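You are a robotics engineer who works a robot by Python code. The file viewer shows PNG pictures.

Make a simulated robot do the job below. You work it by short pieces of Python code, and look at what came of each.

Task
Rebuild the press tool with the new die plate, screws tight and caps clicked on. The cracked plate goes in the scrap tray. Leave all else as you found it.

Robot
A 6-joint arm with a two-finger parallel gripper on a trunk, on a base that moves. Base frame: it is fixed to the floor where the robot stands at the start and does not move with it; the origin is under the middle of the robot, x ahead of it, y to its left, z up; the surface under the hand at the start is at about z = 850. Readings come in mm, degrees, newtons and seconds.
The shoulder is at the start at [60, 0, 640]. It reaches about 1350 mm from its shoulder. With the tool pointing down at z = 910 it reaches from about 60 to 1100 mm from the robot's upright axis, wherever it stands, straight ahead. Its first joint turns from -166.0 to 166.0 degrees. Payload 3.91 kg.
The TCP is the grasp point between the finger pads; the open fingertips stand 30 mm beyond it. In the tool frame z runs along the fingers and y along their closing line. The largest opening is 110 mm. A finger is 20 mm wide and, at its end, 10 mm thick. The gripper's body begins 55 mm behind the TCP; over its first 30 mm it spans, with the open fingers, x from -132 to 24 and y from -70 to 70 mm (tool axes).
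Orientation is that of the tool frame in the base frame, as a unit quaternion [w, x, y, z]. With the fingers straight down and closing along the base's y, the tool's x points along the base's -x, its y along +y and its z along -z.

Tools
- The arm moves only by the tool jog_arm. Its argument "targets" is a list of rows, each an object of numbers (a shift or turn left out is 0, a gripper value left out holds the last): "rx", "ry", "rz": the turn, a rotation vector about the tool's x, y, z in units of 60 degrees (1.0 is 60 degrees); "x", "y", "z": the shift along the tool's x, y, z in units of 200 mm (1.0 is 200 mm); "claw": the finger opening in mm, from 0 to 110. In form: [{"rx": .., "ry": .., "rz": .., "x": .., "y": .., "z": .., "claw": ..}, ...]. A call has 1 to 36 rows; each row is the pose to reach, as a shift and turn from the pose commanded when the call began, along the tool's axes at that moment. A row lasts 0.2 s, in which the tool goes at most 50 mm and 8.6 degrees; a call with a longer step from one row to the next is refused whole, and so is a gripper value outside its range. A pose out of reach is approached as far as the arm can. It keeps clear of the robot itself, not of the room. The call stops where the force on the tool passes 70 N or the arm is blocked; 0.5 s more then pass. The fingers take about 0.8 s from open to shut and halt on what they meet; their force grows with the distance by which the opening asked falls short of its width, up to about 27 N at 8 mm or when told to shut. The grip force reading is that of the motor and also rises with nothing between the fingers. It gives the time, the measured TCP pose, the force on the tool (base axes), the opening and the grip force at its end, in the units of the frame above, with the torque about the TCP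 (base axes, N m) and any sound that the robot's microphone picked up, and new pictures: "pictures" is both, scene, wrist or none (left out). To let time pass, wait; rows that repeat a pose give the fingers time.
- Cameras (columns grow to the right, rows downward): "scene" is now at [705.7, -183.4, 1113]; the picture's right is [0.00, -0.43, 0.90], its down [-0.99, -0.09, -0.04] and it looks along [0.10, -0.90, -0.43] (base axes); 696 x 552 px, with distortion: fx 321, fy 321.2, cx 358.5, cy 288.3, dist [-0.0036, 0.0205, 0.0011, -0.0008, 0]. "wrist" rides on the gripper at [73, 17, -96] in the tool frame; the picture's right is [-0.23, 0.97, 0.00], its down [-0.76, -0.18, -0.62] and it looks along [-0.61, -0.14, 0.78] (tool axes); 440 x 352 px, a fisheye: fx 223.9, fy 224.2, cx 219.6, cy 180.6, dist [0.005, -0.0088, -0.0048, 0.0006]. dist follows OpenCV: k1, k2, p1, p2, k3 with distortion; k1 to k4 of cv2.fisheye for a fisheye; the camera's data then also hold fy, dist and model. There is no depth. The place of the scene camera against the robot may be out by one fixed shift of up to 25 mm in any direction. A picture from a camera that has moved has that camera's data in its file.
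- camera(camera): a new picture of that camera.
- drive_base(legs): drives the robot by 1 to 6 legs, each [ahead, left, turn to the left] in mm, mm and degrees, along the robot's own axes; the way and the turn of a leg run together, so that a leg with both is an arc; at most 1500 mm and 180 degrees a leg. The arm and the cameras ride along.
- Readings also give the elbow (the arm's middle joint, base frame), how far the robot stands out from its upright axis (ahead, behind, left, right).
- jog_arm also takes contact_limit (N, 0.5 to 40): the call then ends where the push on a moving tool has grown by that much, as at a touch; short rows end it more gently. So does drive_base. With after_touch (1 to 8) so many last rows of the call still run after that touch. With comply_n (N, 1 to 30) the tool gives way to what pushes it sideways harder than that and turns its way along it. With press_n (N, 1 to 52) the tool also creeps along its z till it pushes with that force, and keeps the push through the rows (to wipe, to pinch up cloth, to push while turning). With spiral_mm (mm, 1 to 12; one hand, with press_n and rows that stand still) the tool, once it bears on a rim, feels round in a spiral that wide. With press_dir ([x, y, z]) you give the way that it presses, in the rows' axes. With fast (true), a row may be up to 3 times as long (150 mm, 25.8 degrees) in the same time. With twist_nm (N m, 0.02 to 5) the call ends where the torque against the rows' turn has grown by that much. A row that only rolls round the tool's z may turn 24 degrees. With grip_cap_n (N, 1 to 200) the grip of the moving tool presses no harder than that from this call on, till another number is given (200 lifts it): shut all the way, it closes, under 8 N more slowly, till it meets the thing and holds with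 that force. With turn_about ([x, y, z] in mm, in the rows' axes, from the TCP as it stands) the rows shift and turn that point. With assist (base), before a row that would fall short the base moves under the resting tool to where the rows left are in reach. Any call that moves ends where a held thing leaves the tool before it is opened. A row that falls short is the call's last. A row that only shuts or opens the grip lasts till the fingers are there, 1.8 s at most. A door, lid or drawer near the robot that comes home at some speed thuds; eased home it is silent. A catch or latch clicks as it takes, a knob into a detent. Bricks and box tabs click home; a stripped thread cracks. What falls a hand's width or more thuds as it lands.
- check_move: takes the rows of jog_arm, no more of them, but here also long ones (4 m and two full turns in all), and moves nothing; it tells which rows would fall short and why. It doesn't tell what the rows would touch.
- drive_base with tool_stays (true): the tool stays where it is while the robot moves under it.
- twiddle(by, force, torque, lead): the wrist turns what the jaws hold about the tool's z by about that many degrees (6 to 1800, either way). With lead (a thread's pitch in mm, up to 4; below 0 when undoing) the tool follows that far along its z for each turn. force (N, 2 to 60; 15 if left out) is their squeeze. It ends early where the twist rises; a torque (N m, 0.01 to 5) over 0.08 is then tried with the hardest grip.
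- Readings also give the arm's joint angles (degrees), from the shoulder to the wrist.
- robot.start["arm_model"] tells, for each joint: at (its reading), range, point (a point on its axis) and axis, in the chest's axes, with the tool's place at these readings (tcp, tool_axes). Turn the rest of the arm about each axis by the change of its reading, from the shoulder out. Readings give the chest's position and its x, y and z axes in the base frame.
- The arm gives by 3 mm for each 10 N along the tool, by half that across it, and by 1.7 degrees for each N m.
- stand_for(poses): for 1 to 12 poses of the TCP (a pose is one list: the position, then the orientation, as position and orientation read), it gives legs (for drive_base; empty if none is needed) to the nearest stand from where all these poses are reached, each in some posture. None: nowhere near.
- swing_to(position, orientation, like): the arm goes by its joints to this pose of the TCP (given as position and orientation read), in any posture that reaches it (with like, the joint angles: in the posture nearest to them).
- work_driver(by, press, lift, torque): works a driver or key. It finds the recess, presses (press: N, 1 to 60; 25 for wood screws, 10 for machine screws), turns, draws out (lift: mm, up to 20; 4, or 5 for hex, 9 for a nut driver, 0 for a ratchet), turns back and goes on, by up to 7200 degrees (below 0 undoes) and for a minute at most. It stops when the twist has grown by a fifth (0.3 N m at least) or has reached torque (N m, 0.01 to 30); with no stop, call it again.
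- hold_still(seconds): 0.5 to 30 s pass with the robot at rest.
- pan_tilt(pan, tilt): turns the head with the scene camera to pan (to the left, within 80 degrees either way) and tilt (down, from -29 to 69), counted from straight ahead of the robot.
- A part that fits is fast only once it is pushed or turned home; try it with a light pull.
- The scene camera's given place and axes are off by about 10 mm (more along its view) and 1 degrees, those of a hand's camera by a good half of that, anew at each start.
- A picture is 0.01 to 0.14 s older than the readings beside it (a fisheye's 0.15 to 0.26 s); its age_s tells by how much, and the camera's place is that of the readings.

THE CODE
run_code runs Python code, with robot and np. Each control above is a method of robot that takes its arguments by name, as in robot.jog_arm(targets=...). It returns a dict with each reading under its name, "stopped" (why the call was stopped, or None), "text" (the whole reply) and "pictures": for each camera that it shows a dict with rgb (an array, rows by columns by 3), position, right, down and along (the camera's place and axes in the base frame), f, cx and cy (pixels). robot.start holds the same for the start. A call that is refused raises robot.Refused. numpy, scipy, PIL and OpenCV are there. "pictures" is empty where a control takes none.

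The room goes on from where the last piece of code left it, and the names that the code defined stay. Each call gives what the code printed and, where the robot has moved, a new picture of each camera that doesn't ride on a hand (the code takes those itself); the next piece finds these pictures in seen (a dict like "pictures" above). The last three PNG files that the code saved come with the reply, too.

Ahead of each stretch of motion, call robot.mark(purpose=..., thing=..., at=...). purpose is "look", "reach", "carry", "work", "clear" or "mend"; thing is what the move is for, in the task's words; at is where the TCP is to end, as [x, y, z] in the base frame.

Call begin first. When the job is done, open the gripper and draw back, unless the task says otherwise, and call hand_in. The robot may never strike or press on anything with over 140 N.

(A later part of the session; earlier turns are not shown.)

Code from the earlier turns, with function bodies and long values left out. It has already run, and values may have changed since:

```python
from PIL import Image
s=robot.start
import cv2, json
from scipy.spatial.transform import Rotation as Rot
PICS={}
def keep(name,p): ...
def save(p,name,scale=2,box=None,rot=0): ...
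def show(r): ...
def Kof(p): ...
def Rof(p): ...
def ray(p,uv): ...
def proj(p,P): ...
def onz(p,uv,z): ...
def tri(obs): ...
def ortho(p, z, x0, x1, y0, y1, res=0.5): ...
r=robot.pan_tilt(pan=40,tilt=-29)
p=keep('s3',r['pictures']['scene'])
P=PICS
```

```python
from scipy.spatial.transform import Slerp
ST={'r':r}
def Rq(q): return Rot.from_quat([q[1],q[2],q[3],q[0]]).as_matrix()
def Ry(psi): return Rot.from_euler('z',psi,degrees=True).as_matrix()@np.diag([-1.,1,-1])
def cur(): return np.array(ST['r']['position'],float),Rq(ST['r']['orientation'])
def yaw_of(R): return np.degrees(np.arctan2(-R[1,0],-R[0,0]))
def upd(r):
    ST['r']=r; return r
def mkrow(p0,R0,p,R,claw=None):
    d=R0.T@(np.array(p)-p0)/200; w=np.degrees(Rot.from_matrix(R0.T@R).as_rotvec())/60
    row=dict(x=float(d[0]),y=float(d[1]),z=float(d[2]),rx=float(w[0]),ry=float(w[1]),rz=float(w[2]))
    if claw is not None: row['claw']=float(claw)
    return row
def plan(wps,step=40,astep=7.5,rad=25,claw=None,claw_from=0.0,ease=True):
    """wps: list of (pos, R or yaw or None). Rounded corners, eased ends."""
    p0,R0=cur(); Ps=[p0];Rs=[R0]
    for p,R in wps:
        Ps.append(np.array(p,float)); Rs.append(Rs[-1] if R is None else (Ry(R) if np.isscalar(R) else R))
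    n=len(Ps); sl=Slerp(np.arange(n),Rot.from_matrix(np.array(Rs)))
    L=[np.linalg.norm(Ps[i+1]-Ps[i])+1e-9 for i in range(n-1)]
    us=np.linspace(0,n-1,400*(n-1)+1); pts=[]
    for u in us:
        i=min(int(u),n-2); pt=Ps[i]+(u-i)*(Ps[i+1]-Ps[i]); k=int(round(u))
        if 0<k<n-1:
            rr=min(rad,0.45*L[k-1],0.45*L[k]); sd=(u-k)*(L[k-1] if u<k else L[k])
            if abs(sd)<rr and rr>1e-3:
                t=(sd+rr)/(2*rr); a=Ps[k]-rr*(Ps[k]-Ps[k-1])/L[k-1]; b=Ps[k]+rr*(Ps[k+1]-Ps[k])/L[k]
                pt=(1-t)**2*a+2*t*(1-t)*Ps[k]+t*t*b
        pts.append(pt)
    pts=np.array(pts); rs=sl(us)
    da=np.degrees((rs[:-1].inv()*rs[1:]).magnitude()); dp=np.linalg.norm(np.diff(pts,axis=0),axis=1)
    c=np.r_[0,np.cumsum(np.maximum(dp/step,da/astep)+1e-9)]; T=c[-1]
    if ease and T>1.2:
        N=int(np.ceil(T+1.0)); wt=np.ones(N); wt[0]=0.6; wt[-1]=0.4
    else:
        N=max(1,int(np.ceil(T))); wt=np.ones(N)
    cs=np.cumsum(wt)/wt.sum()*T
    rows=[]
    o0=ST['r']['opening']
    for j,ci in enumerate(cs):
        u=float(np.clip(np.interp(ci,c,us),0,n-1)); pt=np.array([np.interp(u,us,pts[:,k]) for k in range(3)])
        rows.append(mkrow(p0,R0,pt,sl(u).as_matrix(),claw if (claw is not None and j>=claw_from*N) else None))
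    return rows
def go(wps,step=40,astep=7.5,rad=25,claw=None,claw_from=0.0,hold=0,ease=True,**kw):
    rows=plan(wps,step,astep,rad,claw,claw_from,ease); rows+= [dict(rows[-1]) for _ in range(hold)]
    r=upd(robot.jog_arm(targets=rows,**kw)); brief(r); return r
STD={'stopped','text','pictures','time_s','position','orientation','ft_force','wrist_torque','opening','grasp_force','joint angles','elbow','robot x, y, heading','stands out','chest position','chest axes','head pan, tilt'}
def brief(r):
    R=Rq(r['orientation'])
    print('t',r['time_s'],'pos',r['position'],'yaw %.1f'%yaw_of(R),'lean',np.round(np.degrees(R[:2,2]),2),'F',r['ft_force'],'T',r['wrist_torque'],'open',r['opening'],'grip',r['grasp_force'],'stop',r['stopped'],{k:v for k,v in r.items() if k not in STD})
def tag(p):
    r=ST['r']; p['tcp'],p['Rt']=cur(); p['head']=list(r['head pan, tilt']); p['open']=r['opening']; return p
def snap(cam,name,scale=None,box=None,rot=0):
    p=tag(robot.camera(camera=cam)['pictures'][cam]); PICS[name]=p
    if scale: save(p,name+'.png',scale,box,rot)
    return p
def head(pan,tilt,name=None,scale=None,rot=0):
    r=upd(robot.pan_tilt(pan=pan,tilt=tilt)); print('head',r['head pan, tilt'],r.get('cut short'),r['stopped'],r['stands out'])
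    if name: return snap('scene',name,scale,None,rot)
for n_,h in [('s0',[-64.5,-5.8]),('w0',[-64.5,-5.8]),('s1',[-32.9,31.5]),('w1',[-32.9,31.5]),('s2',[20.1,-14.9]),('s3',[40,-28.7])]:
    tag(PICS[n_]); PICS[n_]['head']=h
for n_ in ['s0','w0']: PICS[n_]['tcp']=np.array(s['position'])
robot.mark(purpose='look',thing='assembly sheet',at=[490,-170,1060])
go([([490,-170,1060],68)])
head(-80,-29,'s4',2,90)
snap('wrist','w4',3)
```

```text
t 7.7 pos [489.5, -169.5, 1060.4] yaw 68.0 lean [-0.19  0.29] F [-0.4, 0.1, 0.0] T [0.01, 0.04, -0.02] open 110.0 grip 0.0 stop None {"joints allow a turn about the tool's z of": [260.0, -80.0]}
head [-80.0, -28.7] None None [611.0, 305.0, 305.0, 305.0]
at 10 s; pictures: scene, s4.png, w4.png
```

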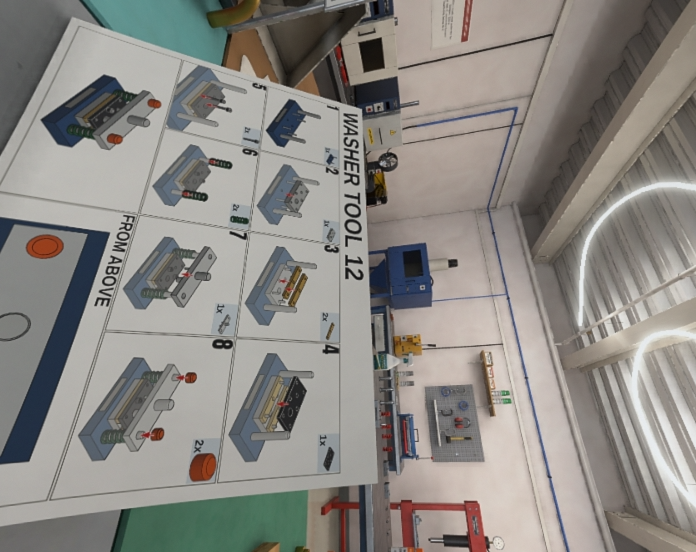

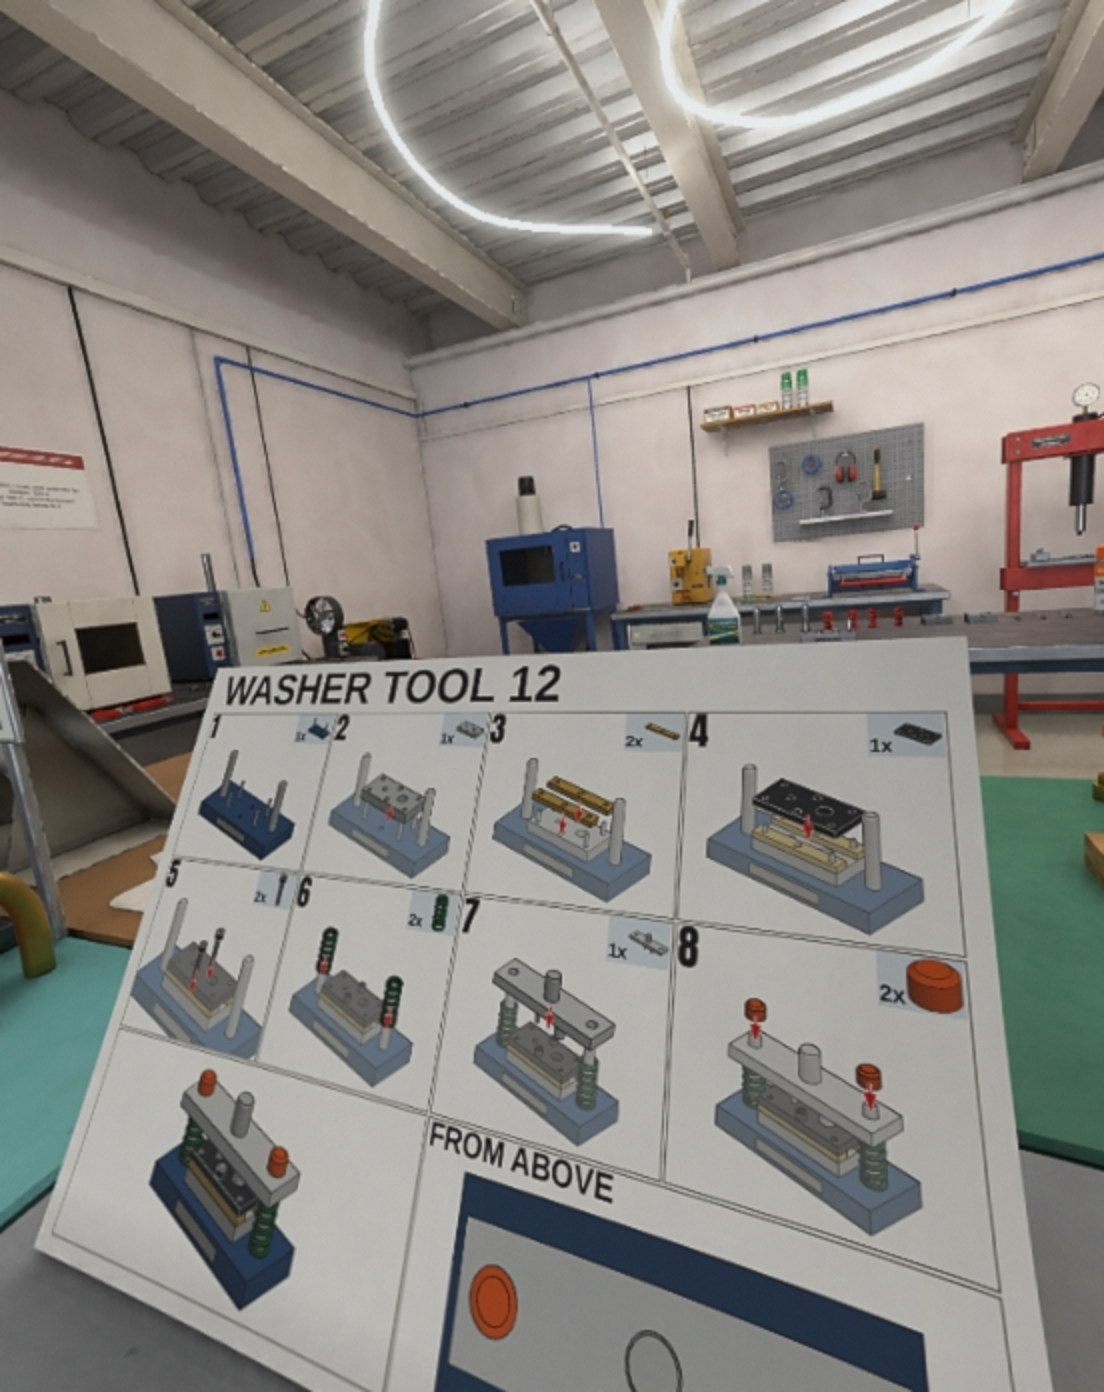

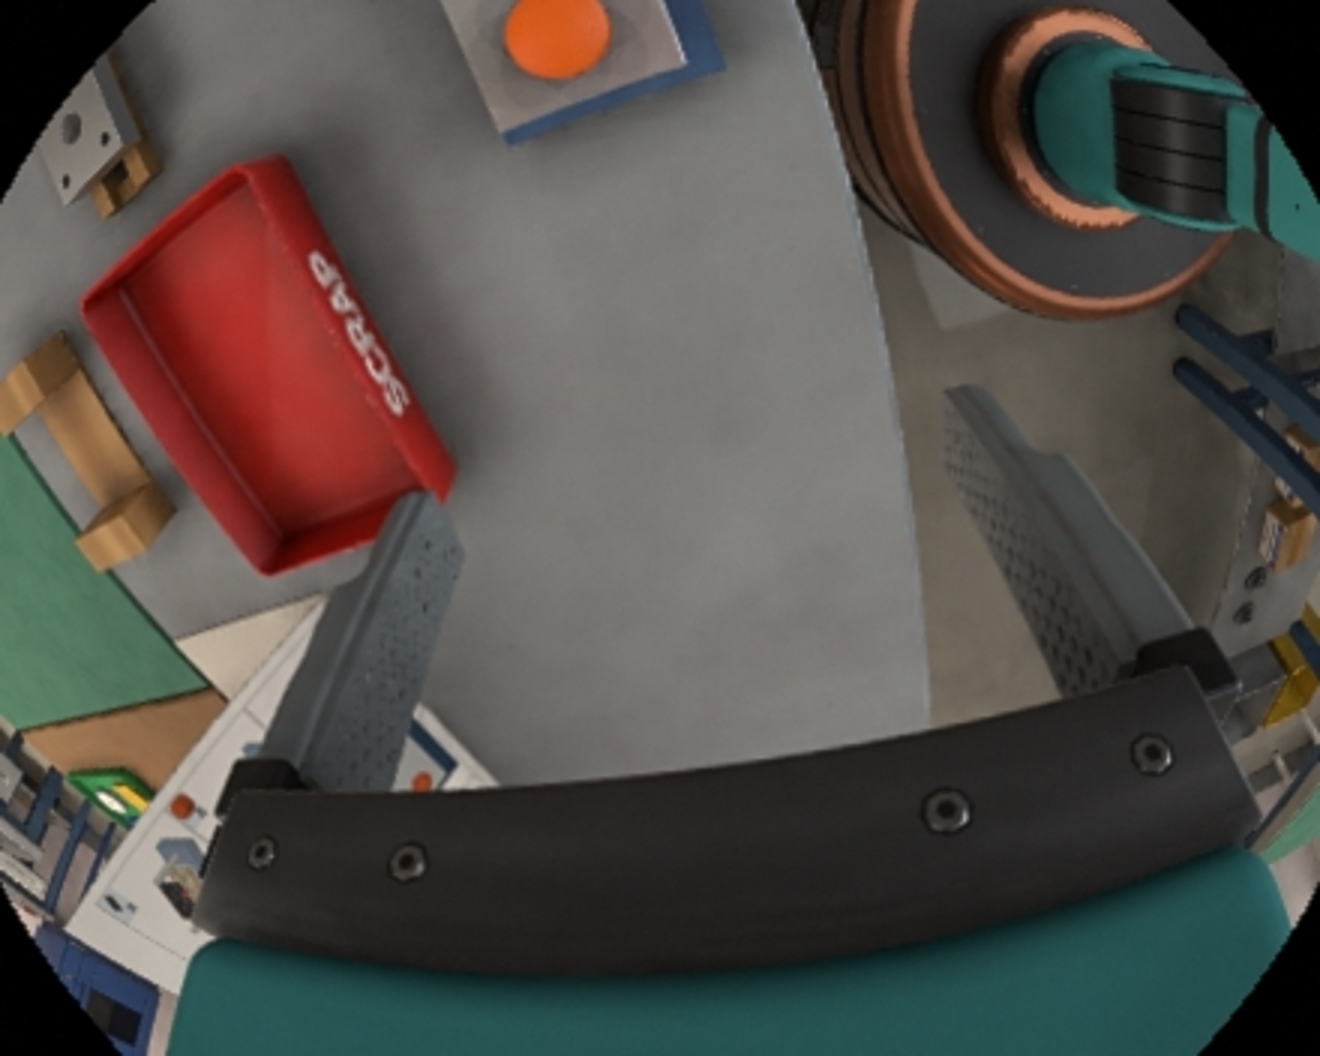

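```python
p=PICS['s4']
im=Image.fromarray(p['rgb']).rotate(90,expand=True)
im.crop((90,350,490,480)).resize((1600,520),Image.LANCZOS).save('a.png')
im.crop((150,350,350,460)).resize((1600,880),Image.LANCZOS).save('b.png')
im.crop((340,350,490,480)).resize((1200,1040),Image.LANCZOS).save('c.png')
```

```text
at 10 s; pictures: a.png, b.png, c.png
```

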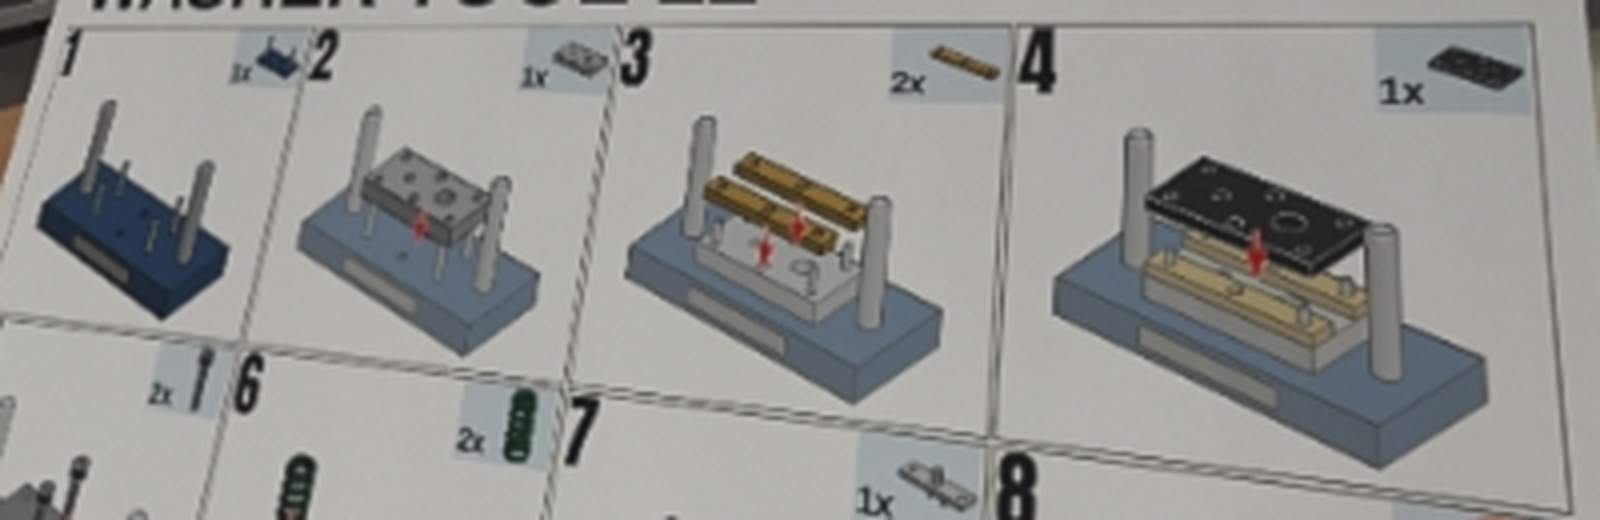

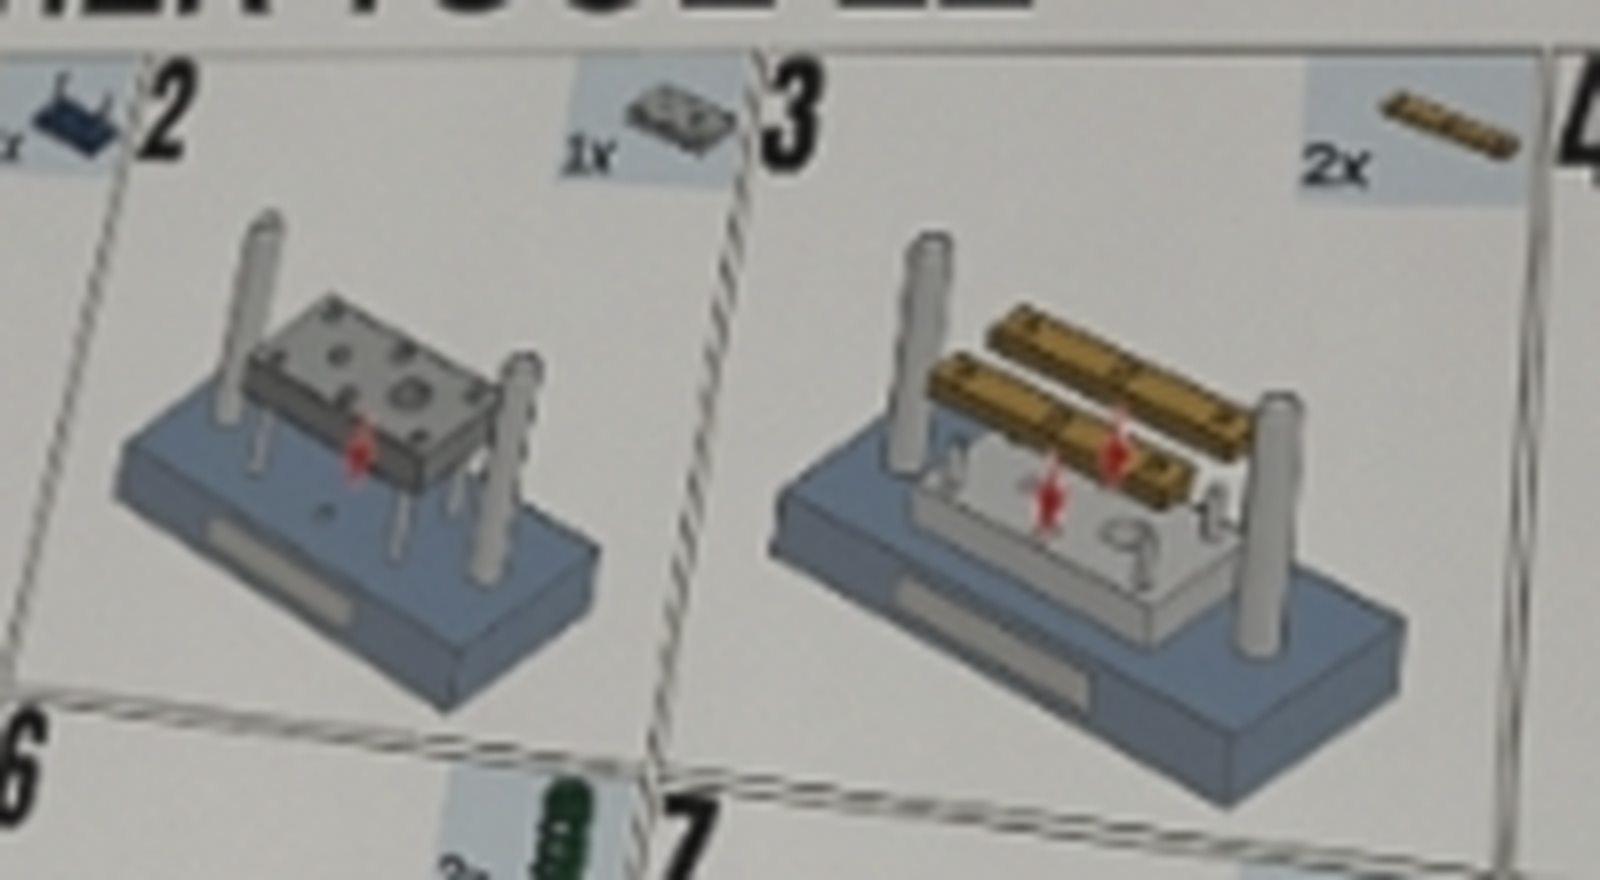

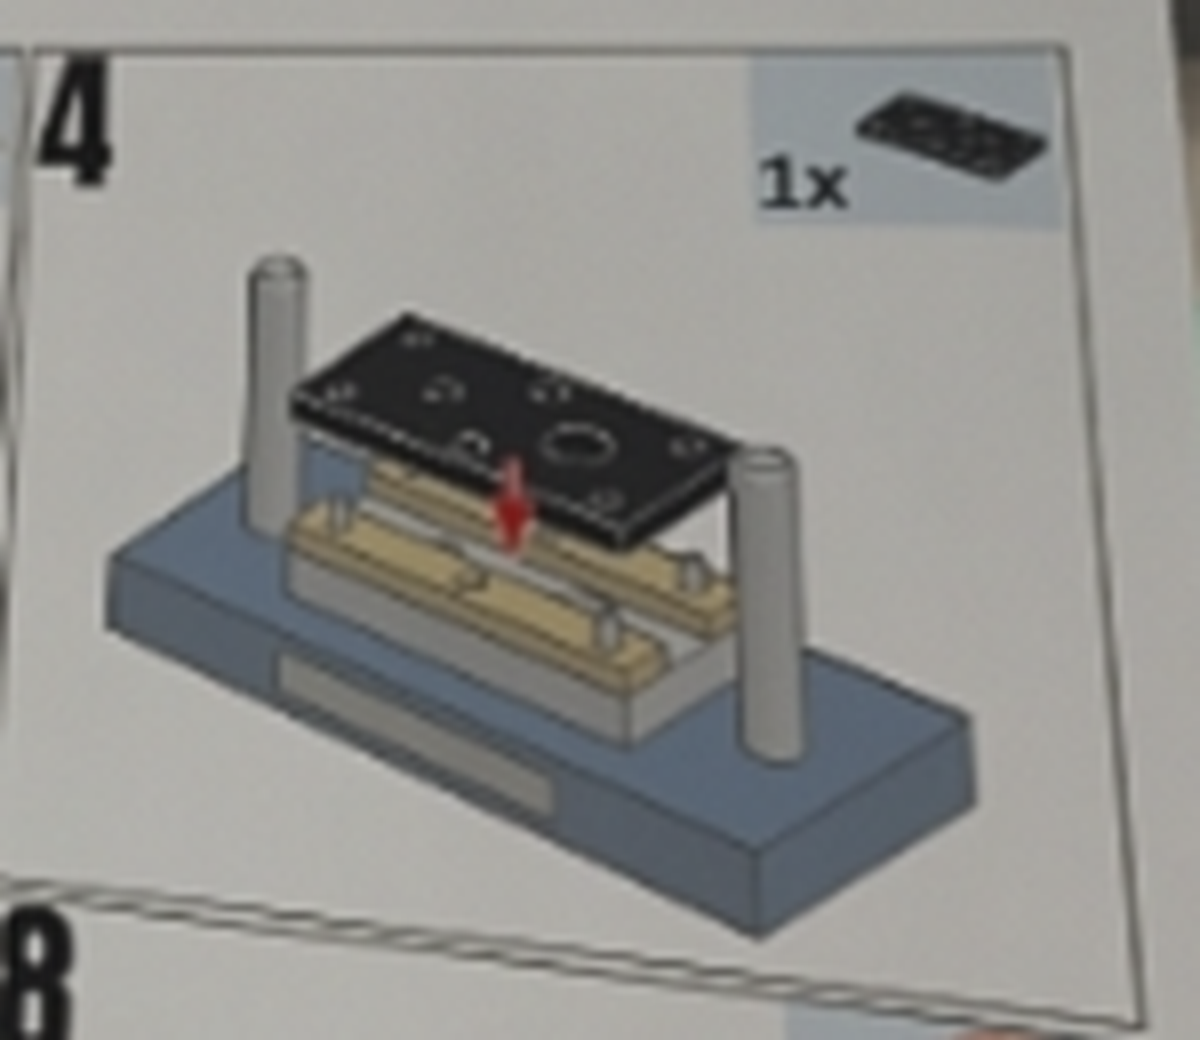

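```python
robot.mark(purpose='look',thing='press tool',at=[490,-170,1060])
head(-45,15,'s5',2)
head(0,28,'s6',2)
for n_ in ['s0','s1','s2','s3','s4','s5','s6']:
    p=PICS[n_]; piv=p['position']-129.72*p['along']+25.55*p['down']
    print(n_,p['head'],piv-p['tcp'],p['Rt'].T@(piv-p['tcp']))
for n_ in ['w0','w4']:
    p=PICS[n_]; print(p['Rt'].T@(p['position']-p['tcp']),np.round(p['Rt'].T@Rof(p),4).tolist())
```

```text
head [-45.0, 14.9] None None [612.0, 305.0, 305.0, 305.0]
head [-0.1, 28.0] None None [562.0, 305.0, 305.0, 305.0]
s0 [-64.5, -5.8] [ 84.68  -0.54 129.32] [ -84.42   -0.97 -129.48]
s1 [-32.9, 31.5] [ 84.64  -0.3  129.36] [ -84.38   -0.73 -129.53]
s2 [20.1, -14.9] [ 84.79  -0.11 128.94] [ -84.53   -0.53 -129.1 ]
s3 [40, -28.7] [ 84.98   0.14 128.96] [ -84.72   -0.28 -129.13]
s4 [-80.0, -28.7] [ 32.42  77.99 130.19] [ -84.89   -0.17 -129.91]
s5 [-45.0, 14.9] [ 31.97  77.83 130.16] [ -84.57    0.19 -129.87]
s6 [-0.1, 28.0] [ 31.74  77.8  130.26] [ -84.46    0.39 -129.97]
[ 71.76  17.35 -95.59] [[-0.2294, -0.7611, -0.6067], [0.9733, -0.182, -0.1397], [-0.0041, -0.6226, 0.7826]]
[ 72.96  15.5  -95.27] [[-0.2277, -0.7611, -0.6074], [0.9737, -0.1769, -0.1433], [0.0016, -0.6241, 0.7813]]
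at 13 s; pictures: scene, s5.png, s6.png
```

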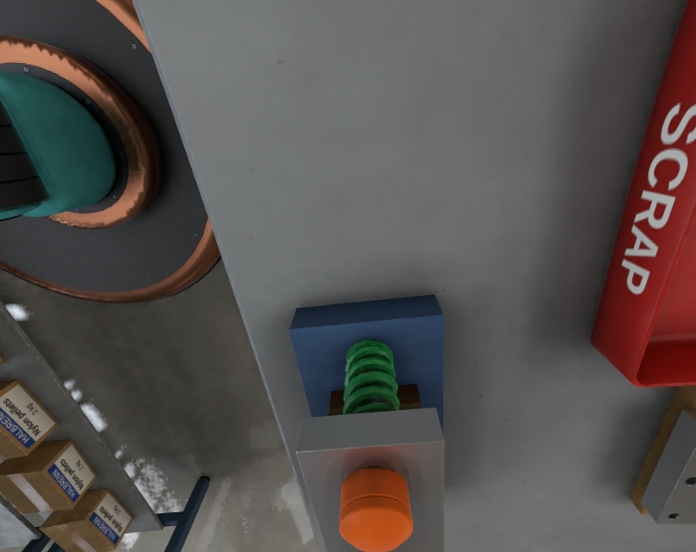

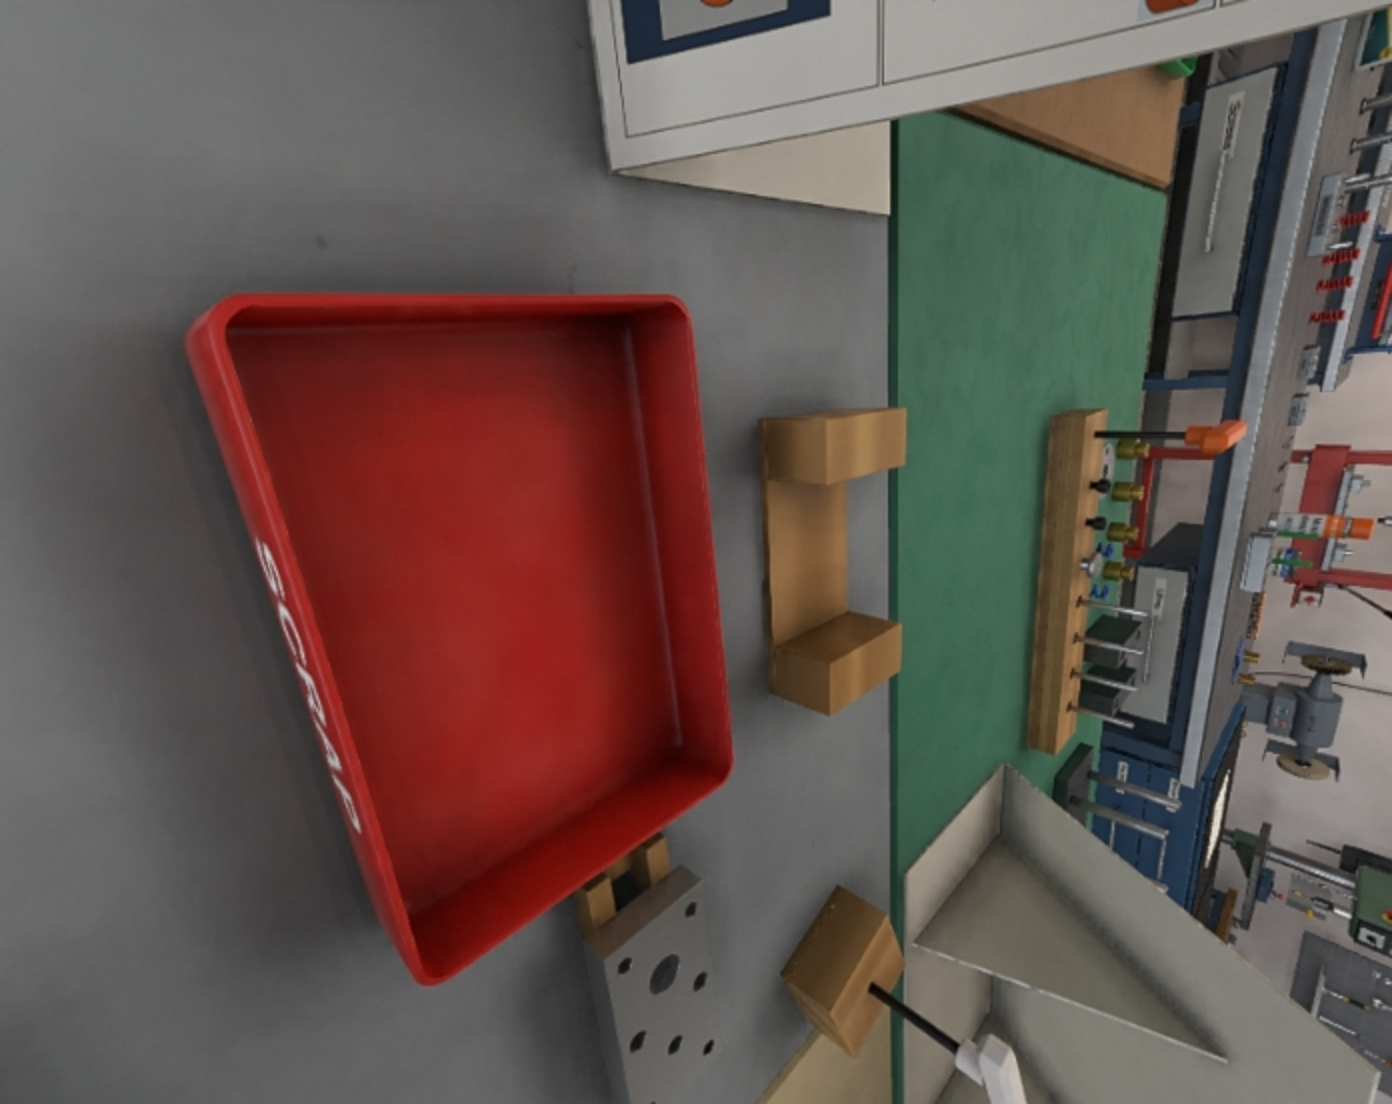

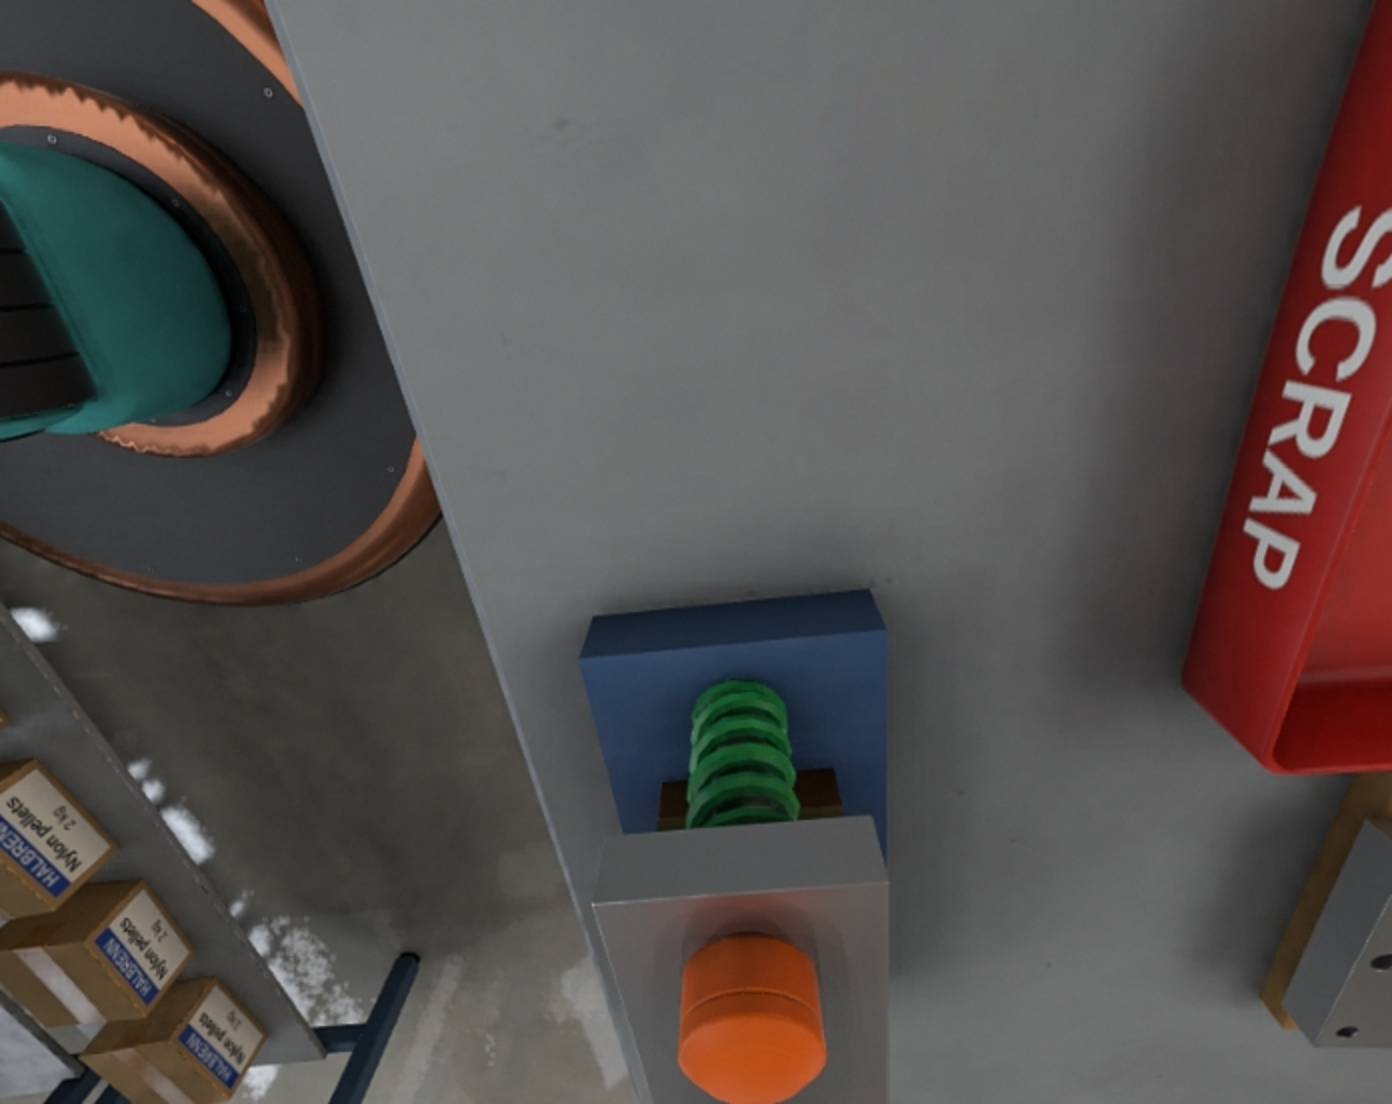

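```python
from PIL import ImageDraw
def crops(items,name,half=14,z=8,cols=7):
    """items: (picname,(u,v),label). Draws a cross at (u,v), pixel centres at integers."""
    n=len(items); rows=(n+cols-1)//cols; S=2*half*z
    out=Image.new('RGB',(cols*S,rows*S))
    for i,(pn,uv,lab) in enumerate(items):
        M=np.array([[1/z,0,uv[0]-half+0.5/z],[0,1/z,uv[1]-half+0.5/z]])
        c=cv2.warpAffine(PICS[pn]['rgb'],M,(S,S),flags=cv2.INTER_CUBIC|cv2.WARP_INVERSE_MAP).astype(float)
        lo,hi=np.percentile(c,0.5),np.percentile(c,99.5); c=np.clip((c-lo)/(hi-lo+1)*235+10,0,255).astype(np.uint8)
        im=Image.fromarray(c); d=ImageDraw.Draw(im); m=S/2
        for a,b in [((m-12,m),(m-4,m)),((m+4,m),(m+12,m)),((m,m-12),(m,m-4)),((m,m+4),(m,m+12))]: d.line([a,b],fill=(0,255,255))
        d.text((3,3),f'{lab} {pn} {uv[0]:.1f},{uv[1]:.1f}',fill=(255,255,0)); d.rectangle([0,0,S-1,S-1],outline=(255,255,255))
        out.paste(im,((i%cols)*S,(i//cols)*S))
    out.save(name)
def f2(x,y): return ((x+0.5)/2-0.5,(y+0.5)/2-0.5)
def f3(x,y): return ((x+0.5)/3-0.5,(y+0.5)/3-0.5)
OBS={
 'baseTR':{'s1':f2(719,516),'s6':f2(887,630),'w0':f3(217,264)},
 'baseTL':{'s1':f2(669,734),'s6':f2(581,658),'w0':f3(202,69)},
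 'baseBR':{'s1':f2(685,492),'s6':f2(869,590),'w0':f3(249,251),'w4':f3(507,145)},
 'baseBL':{'s1':f2(641,701),'s6':f2(594,617),'w0':f3(233,66),'w4':f3(724,70)},
 'topTR':{'s1':f2(882,683),'s6':f2(888,882),'w0':f3(99,290),'w4':f3(501,134)},
 'topTL':{'s1':f2(823,843),'s6':f2(594,905),'w0':f3(72,143),'w4':f3(686,64)},
 'topBR':{'s1':f2(841,654),'s6':f2(872,816),'w0':f3(122,276)},
 'nBig':{'s0':(262,368),'s5':f2(664,973),'w0':f3(147,587),'w4':f3(71,128)},
 'nH1':{'s0':(240,387),'s1':f2(1141,10),'s5':f2(625,966),'s6':f2(1383,962),'w0':f3(157,566),'w4':f3(105,138)},
 'nH2':{'s0':(250.5,342),'s5':f2(691,909),'w0':f3(180,612),'w4':f3(66,181)},
 'nS1':{'s0':(273.5,392.5),'s1':f2(1194,65),'s5':f2(637,1042),'s6':f2(1347,1031),'w0':f3(111,563)},
 'nS2':{'s0':(281.5,352),'s5':f2(700,982),'w0':f3(136,606)},
 'nSm':{'s0':(291.5,375),'s1':f2(1247,22),'s5':f2(675,1045),'w0':f3(103,583)},
 'nH3':{'s0':(300,396),'s1':f2(1238,110),'w0':f3(74,560)},
 'nH4':{'s0':(306.5,360),'s5':f2(709,1047),'w0':f3(95,601)},
 'crA':{'s0':(232.5,118),'s5':f2(901,623)},
 'crB':{'s0':(256,146),'s5':f2(900,670)},
 'crC':{'s0':(236,209),'s5':f2(830,714)},
 'crD':{'s0':(207,186),'s5':f2(830,662)},
 'crE':{'s5':f2(828,416),'w4':f3(122,556)},
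 'bdL':{'s2':(115,167),'s3':(293,308.5),'s4':(76,17.5)},
 'bdR':{'s5':f2(611,173),'w0':f3(650,647)},
 'capL':{'s2':(352,90.5),'s3':(536,231),'s4':(44.5,246),'w0':f3(920,720)},
 'shk':{'s2':(480.5,79.5),'w0':f3(828,722)},
 'blBL':{'s2':(335,158),'s3':(513,286),'w0':f3(945,670)},
 'blTL':{'s2':(300,8),'s3':(479,181),'s4':(109,232)},
 'blBR':{'s2':f2(1376,318),'s5':f2(628,64),'w0':f3(698,666)},
 'key':{'s0':(357,276),'s5':f2(873,988),'w0':f3(105,712)},
}
it=[(pn,uv,k) for k,o in OBS.items() for pn,uv in o.items()]
print(len(it))
crops(it[:35],'a.png'); crops(it[35:70],'b.png'); crops(it[70:],'c.png')
```

```text
90
at 13 s; pictures: a.png, b.png, c.png
```

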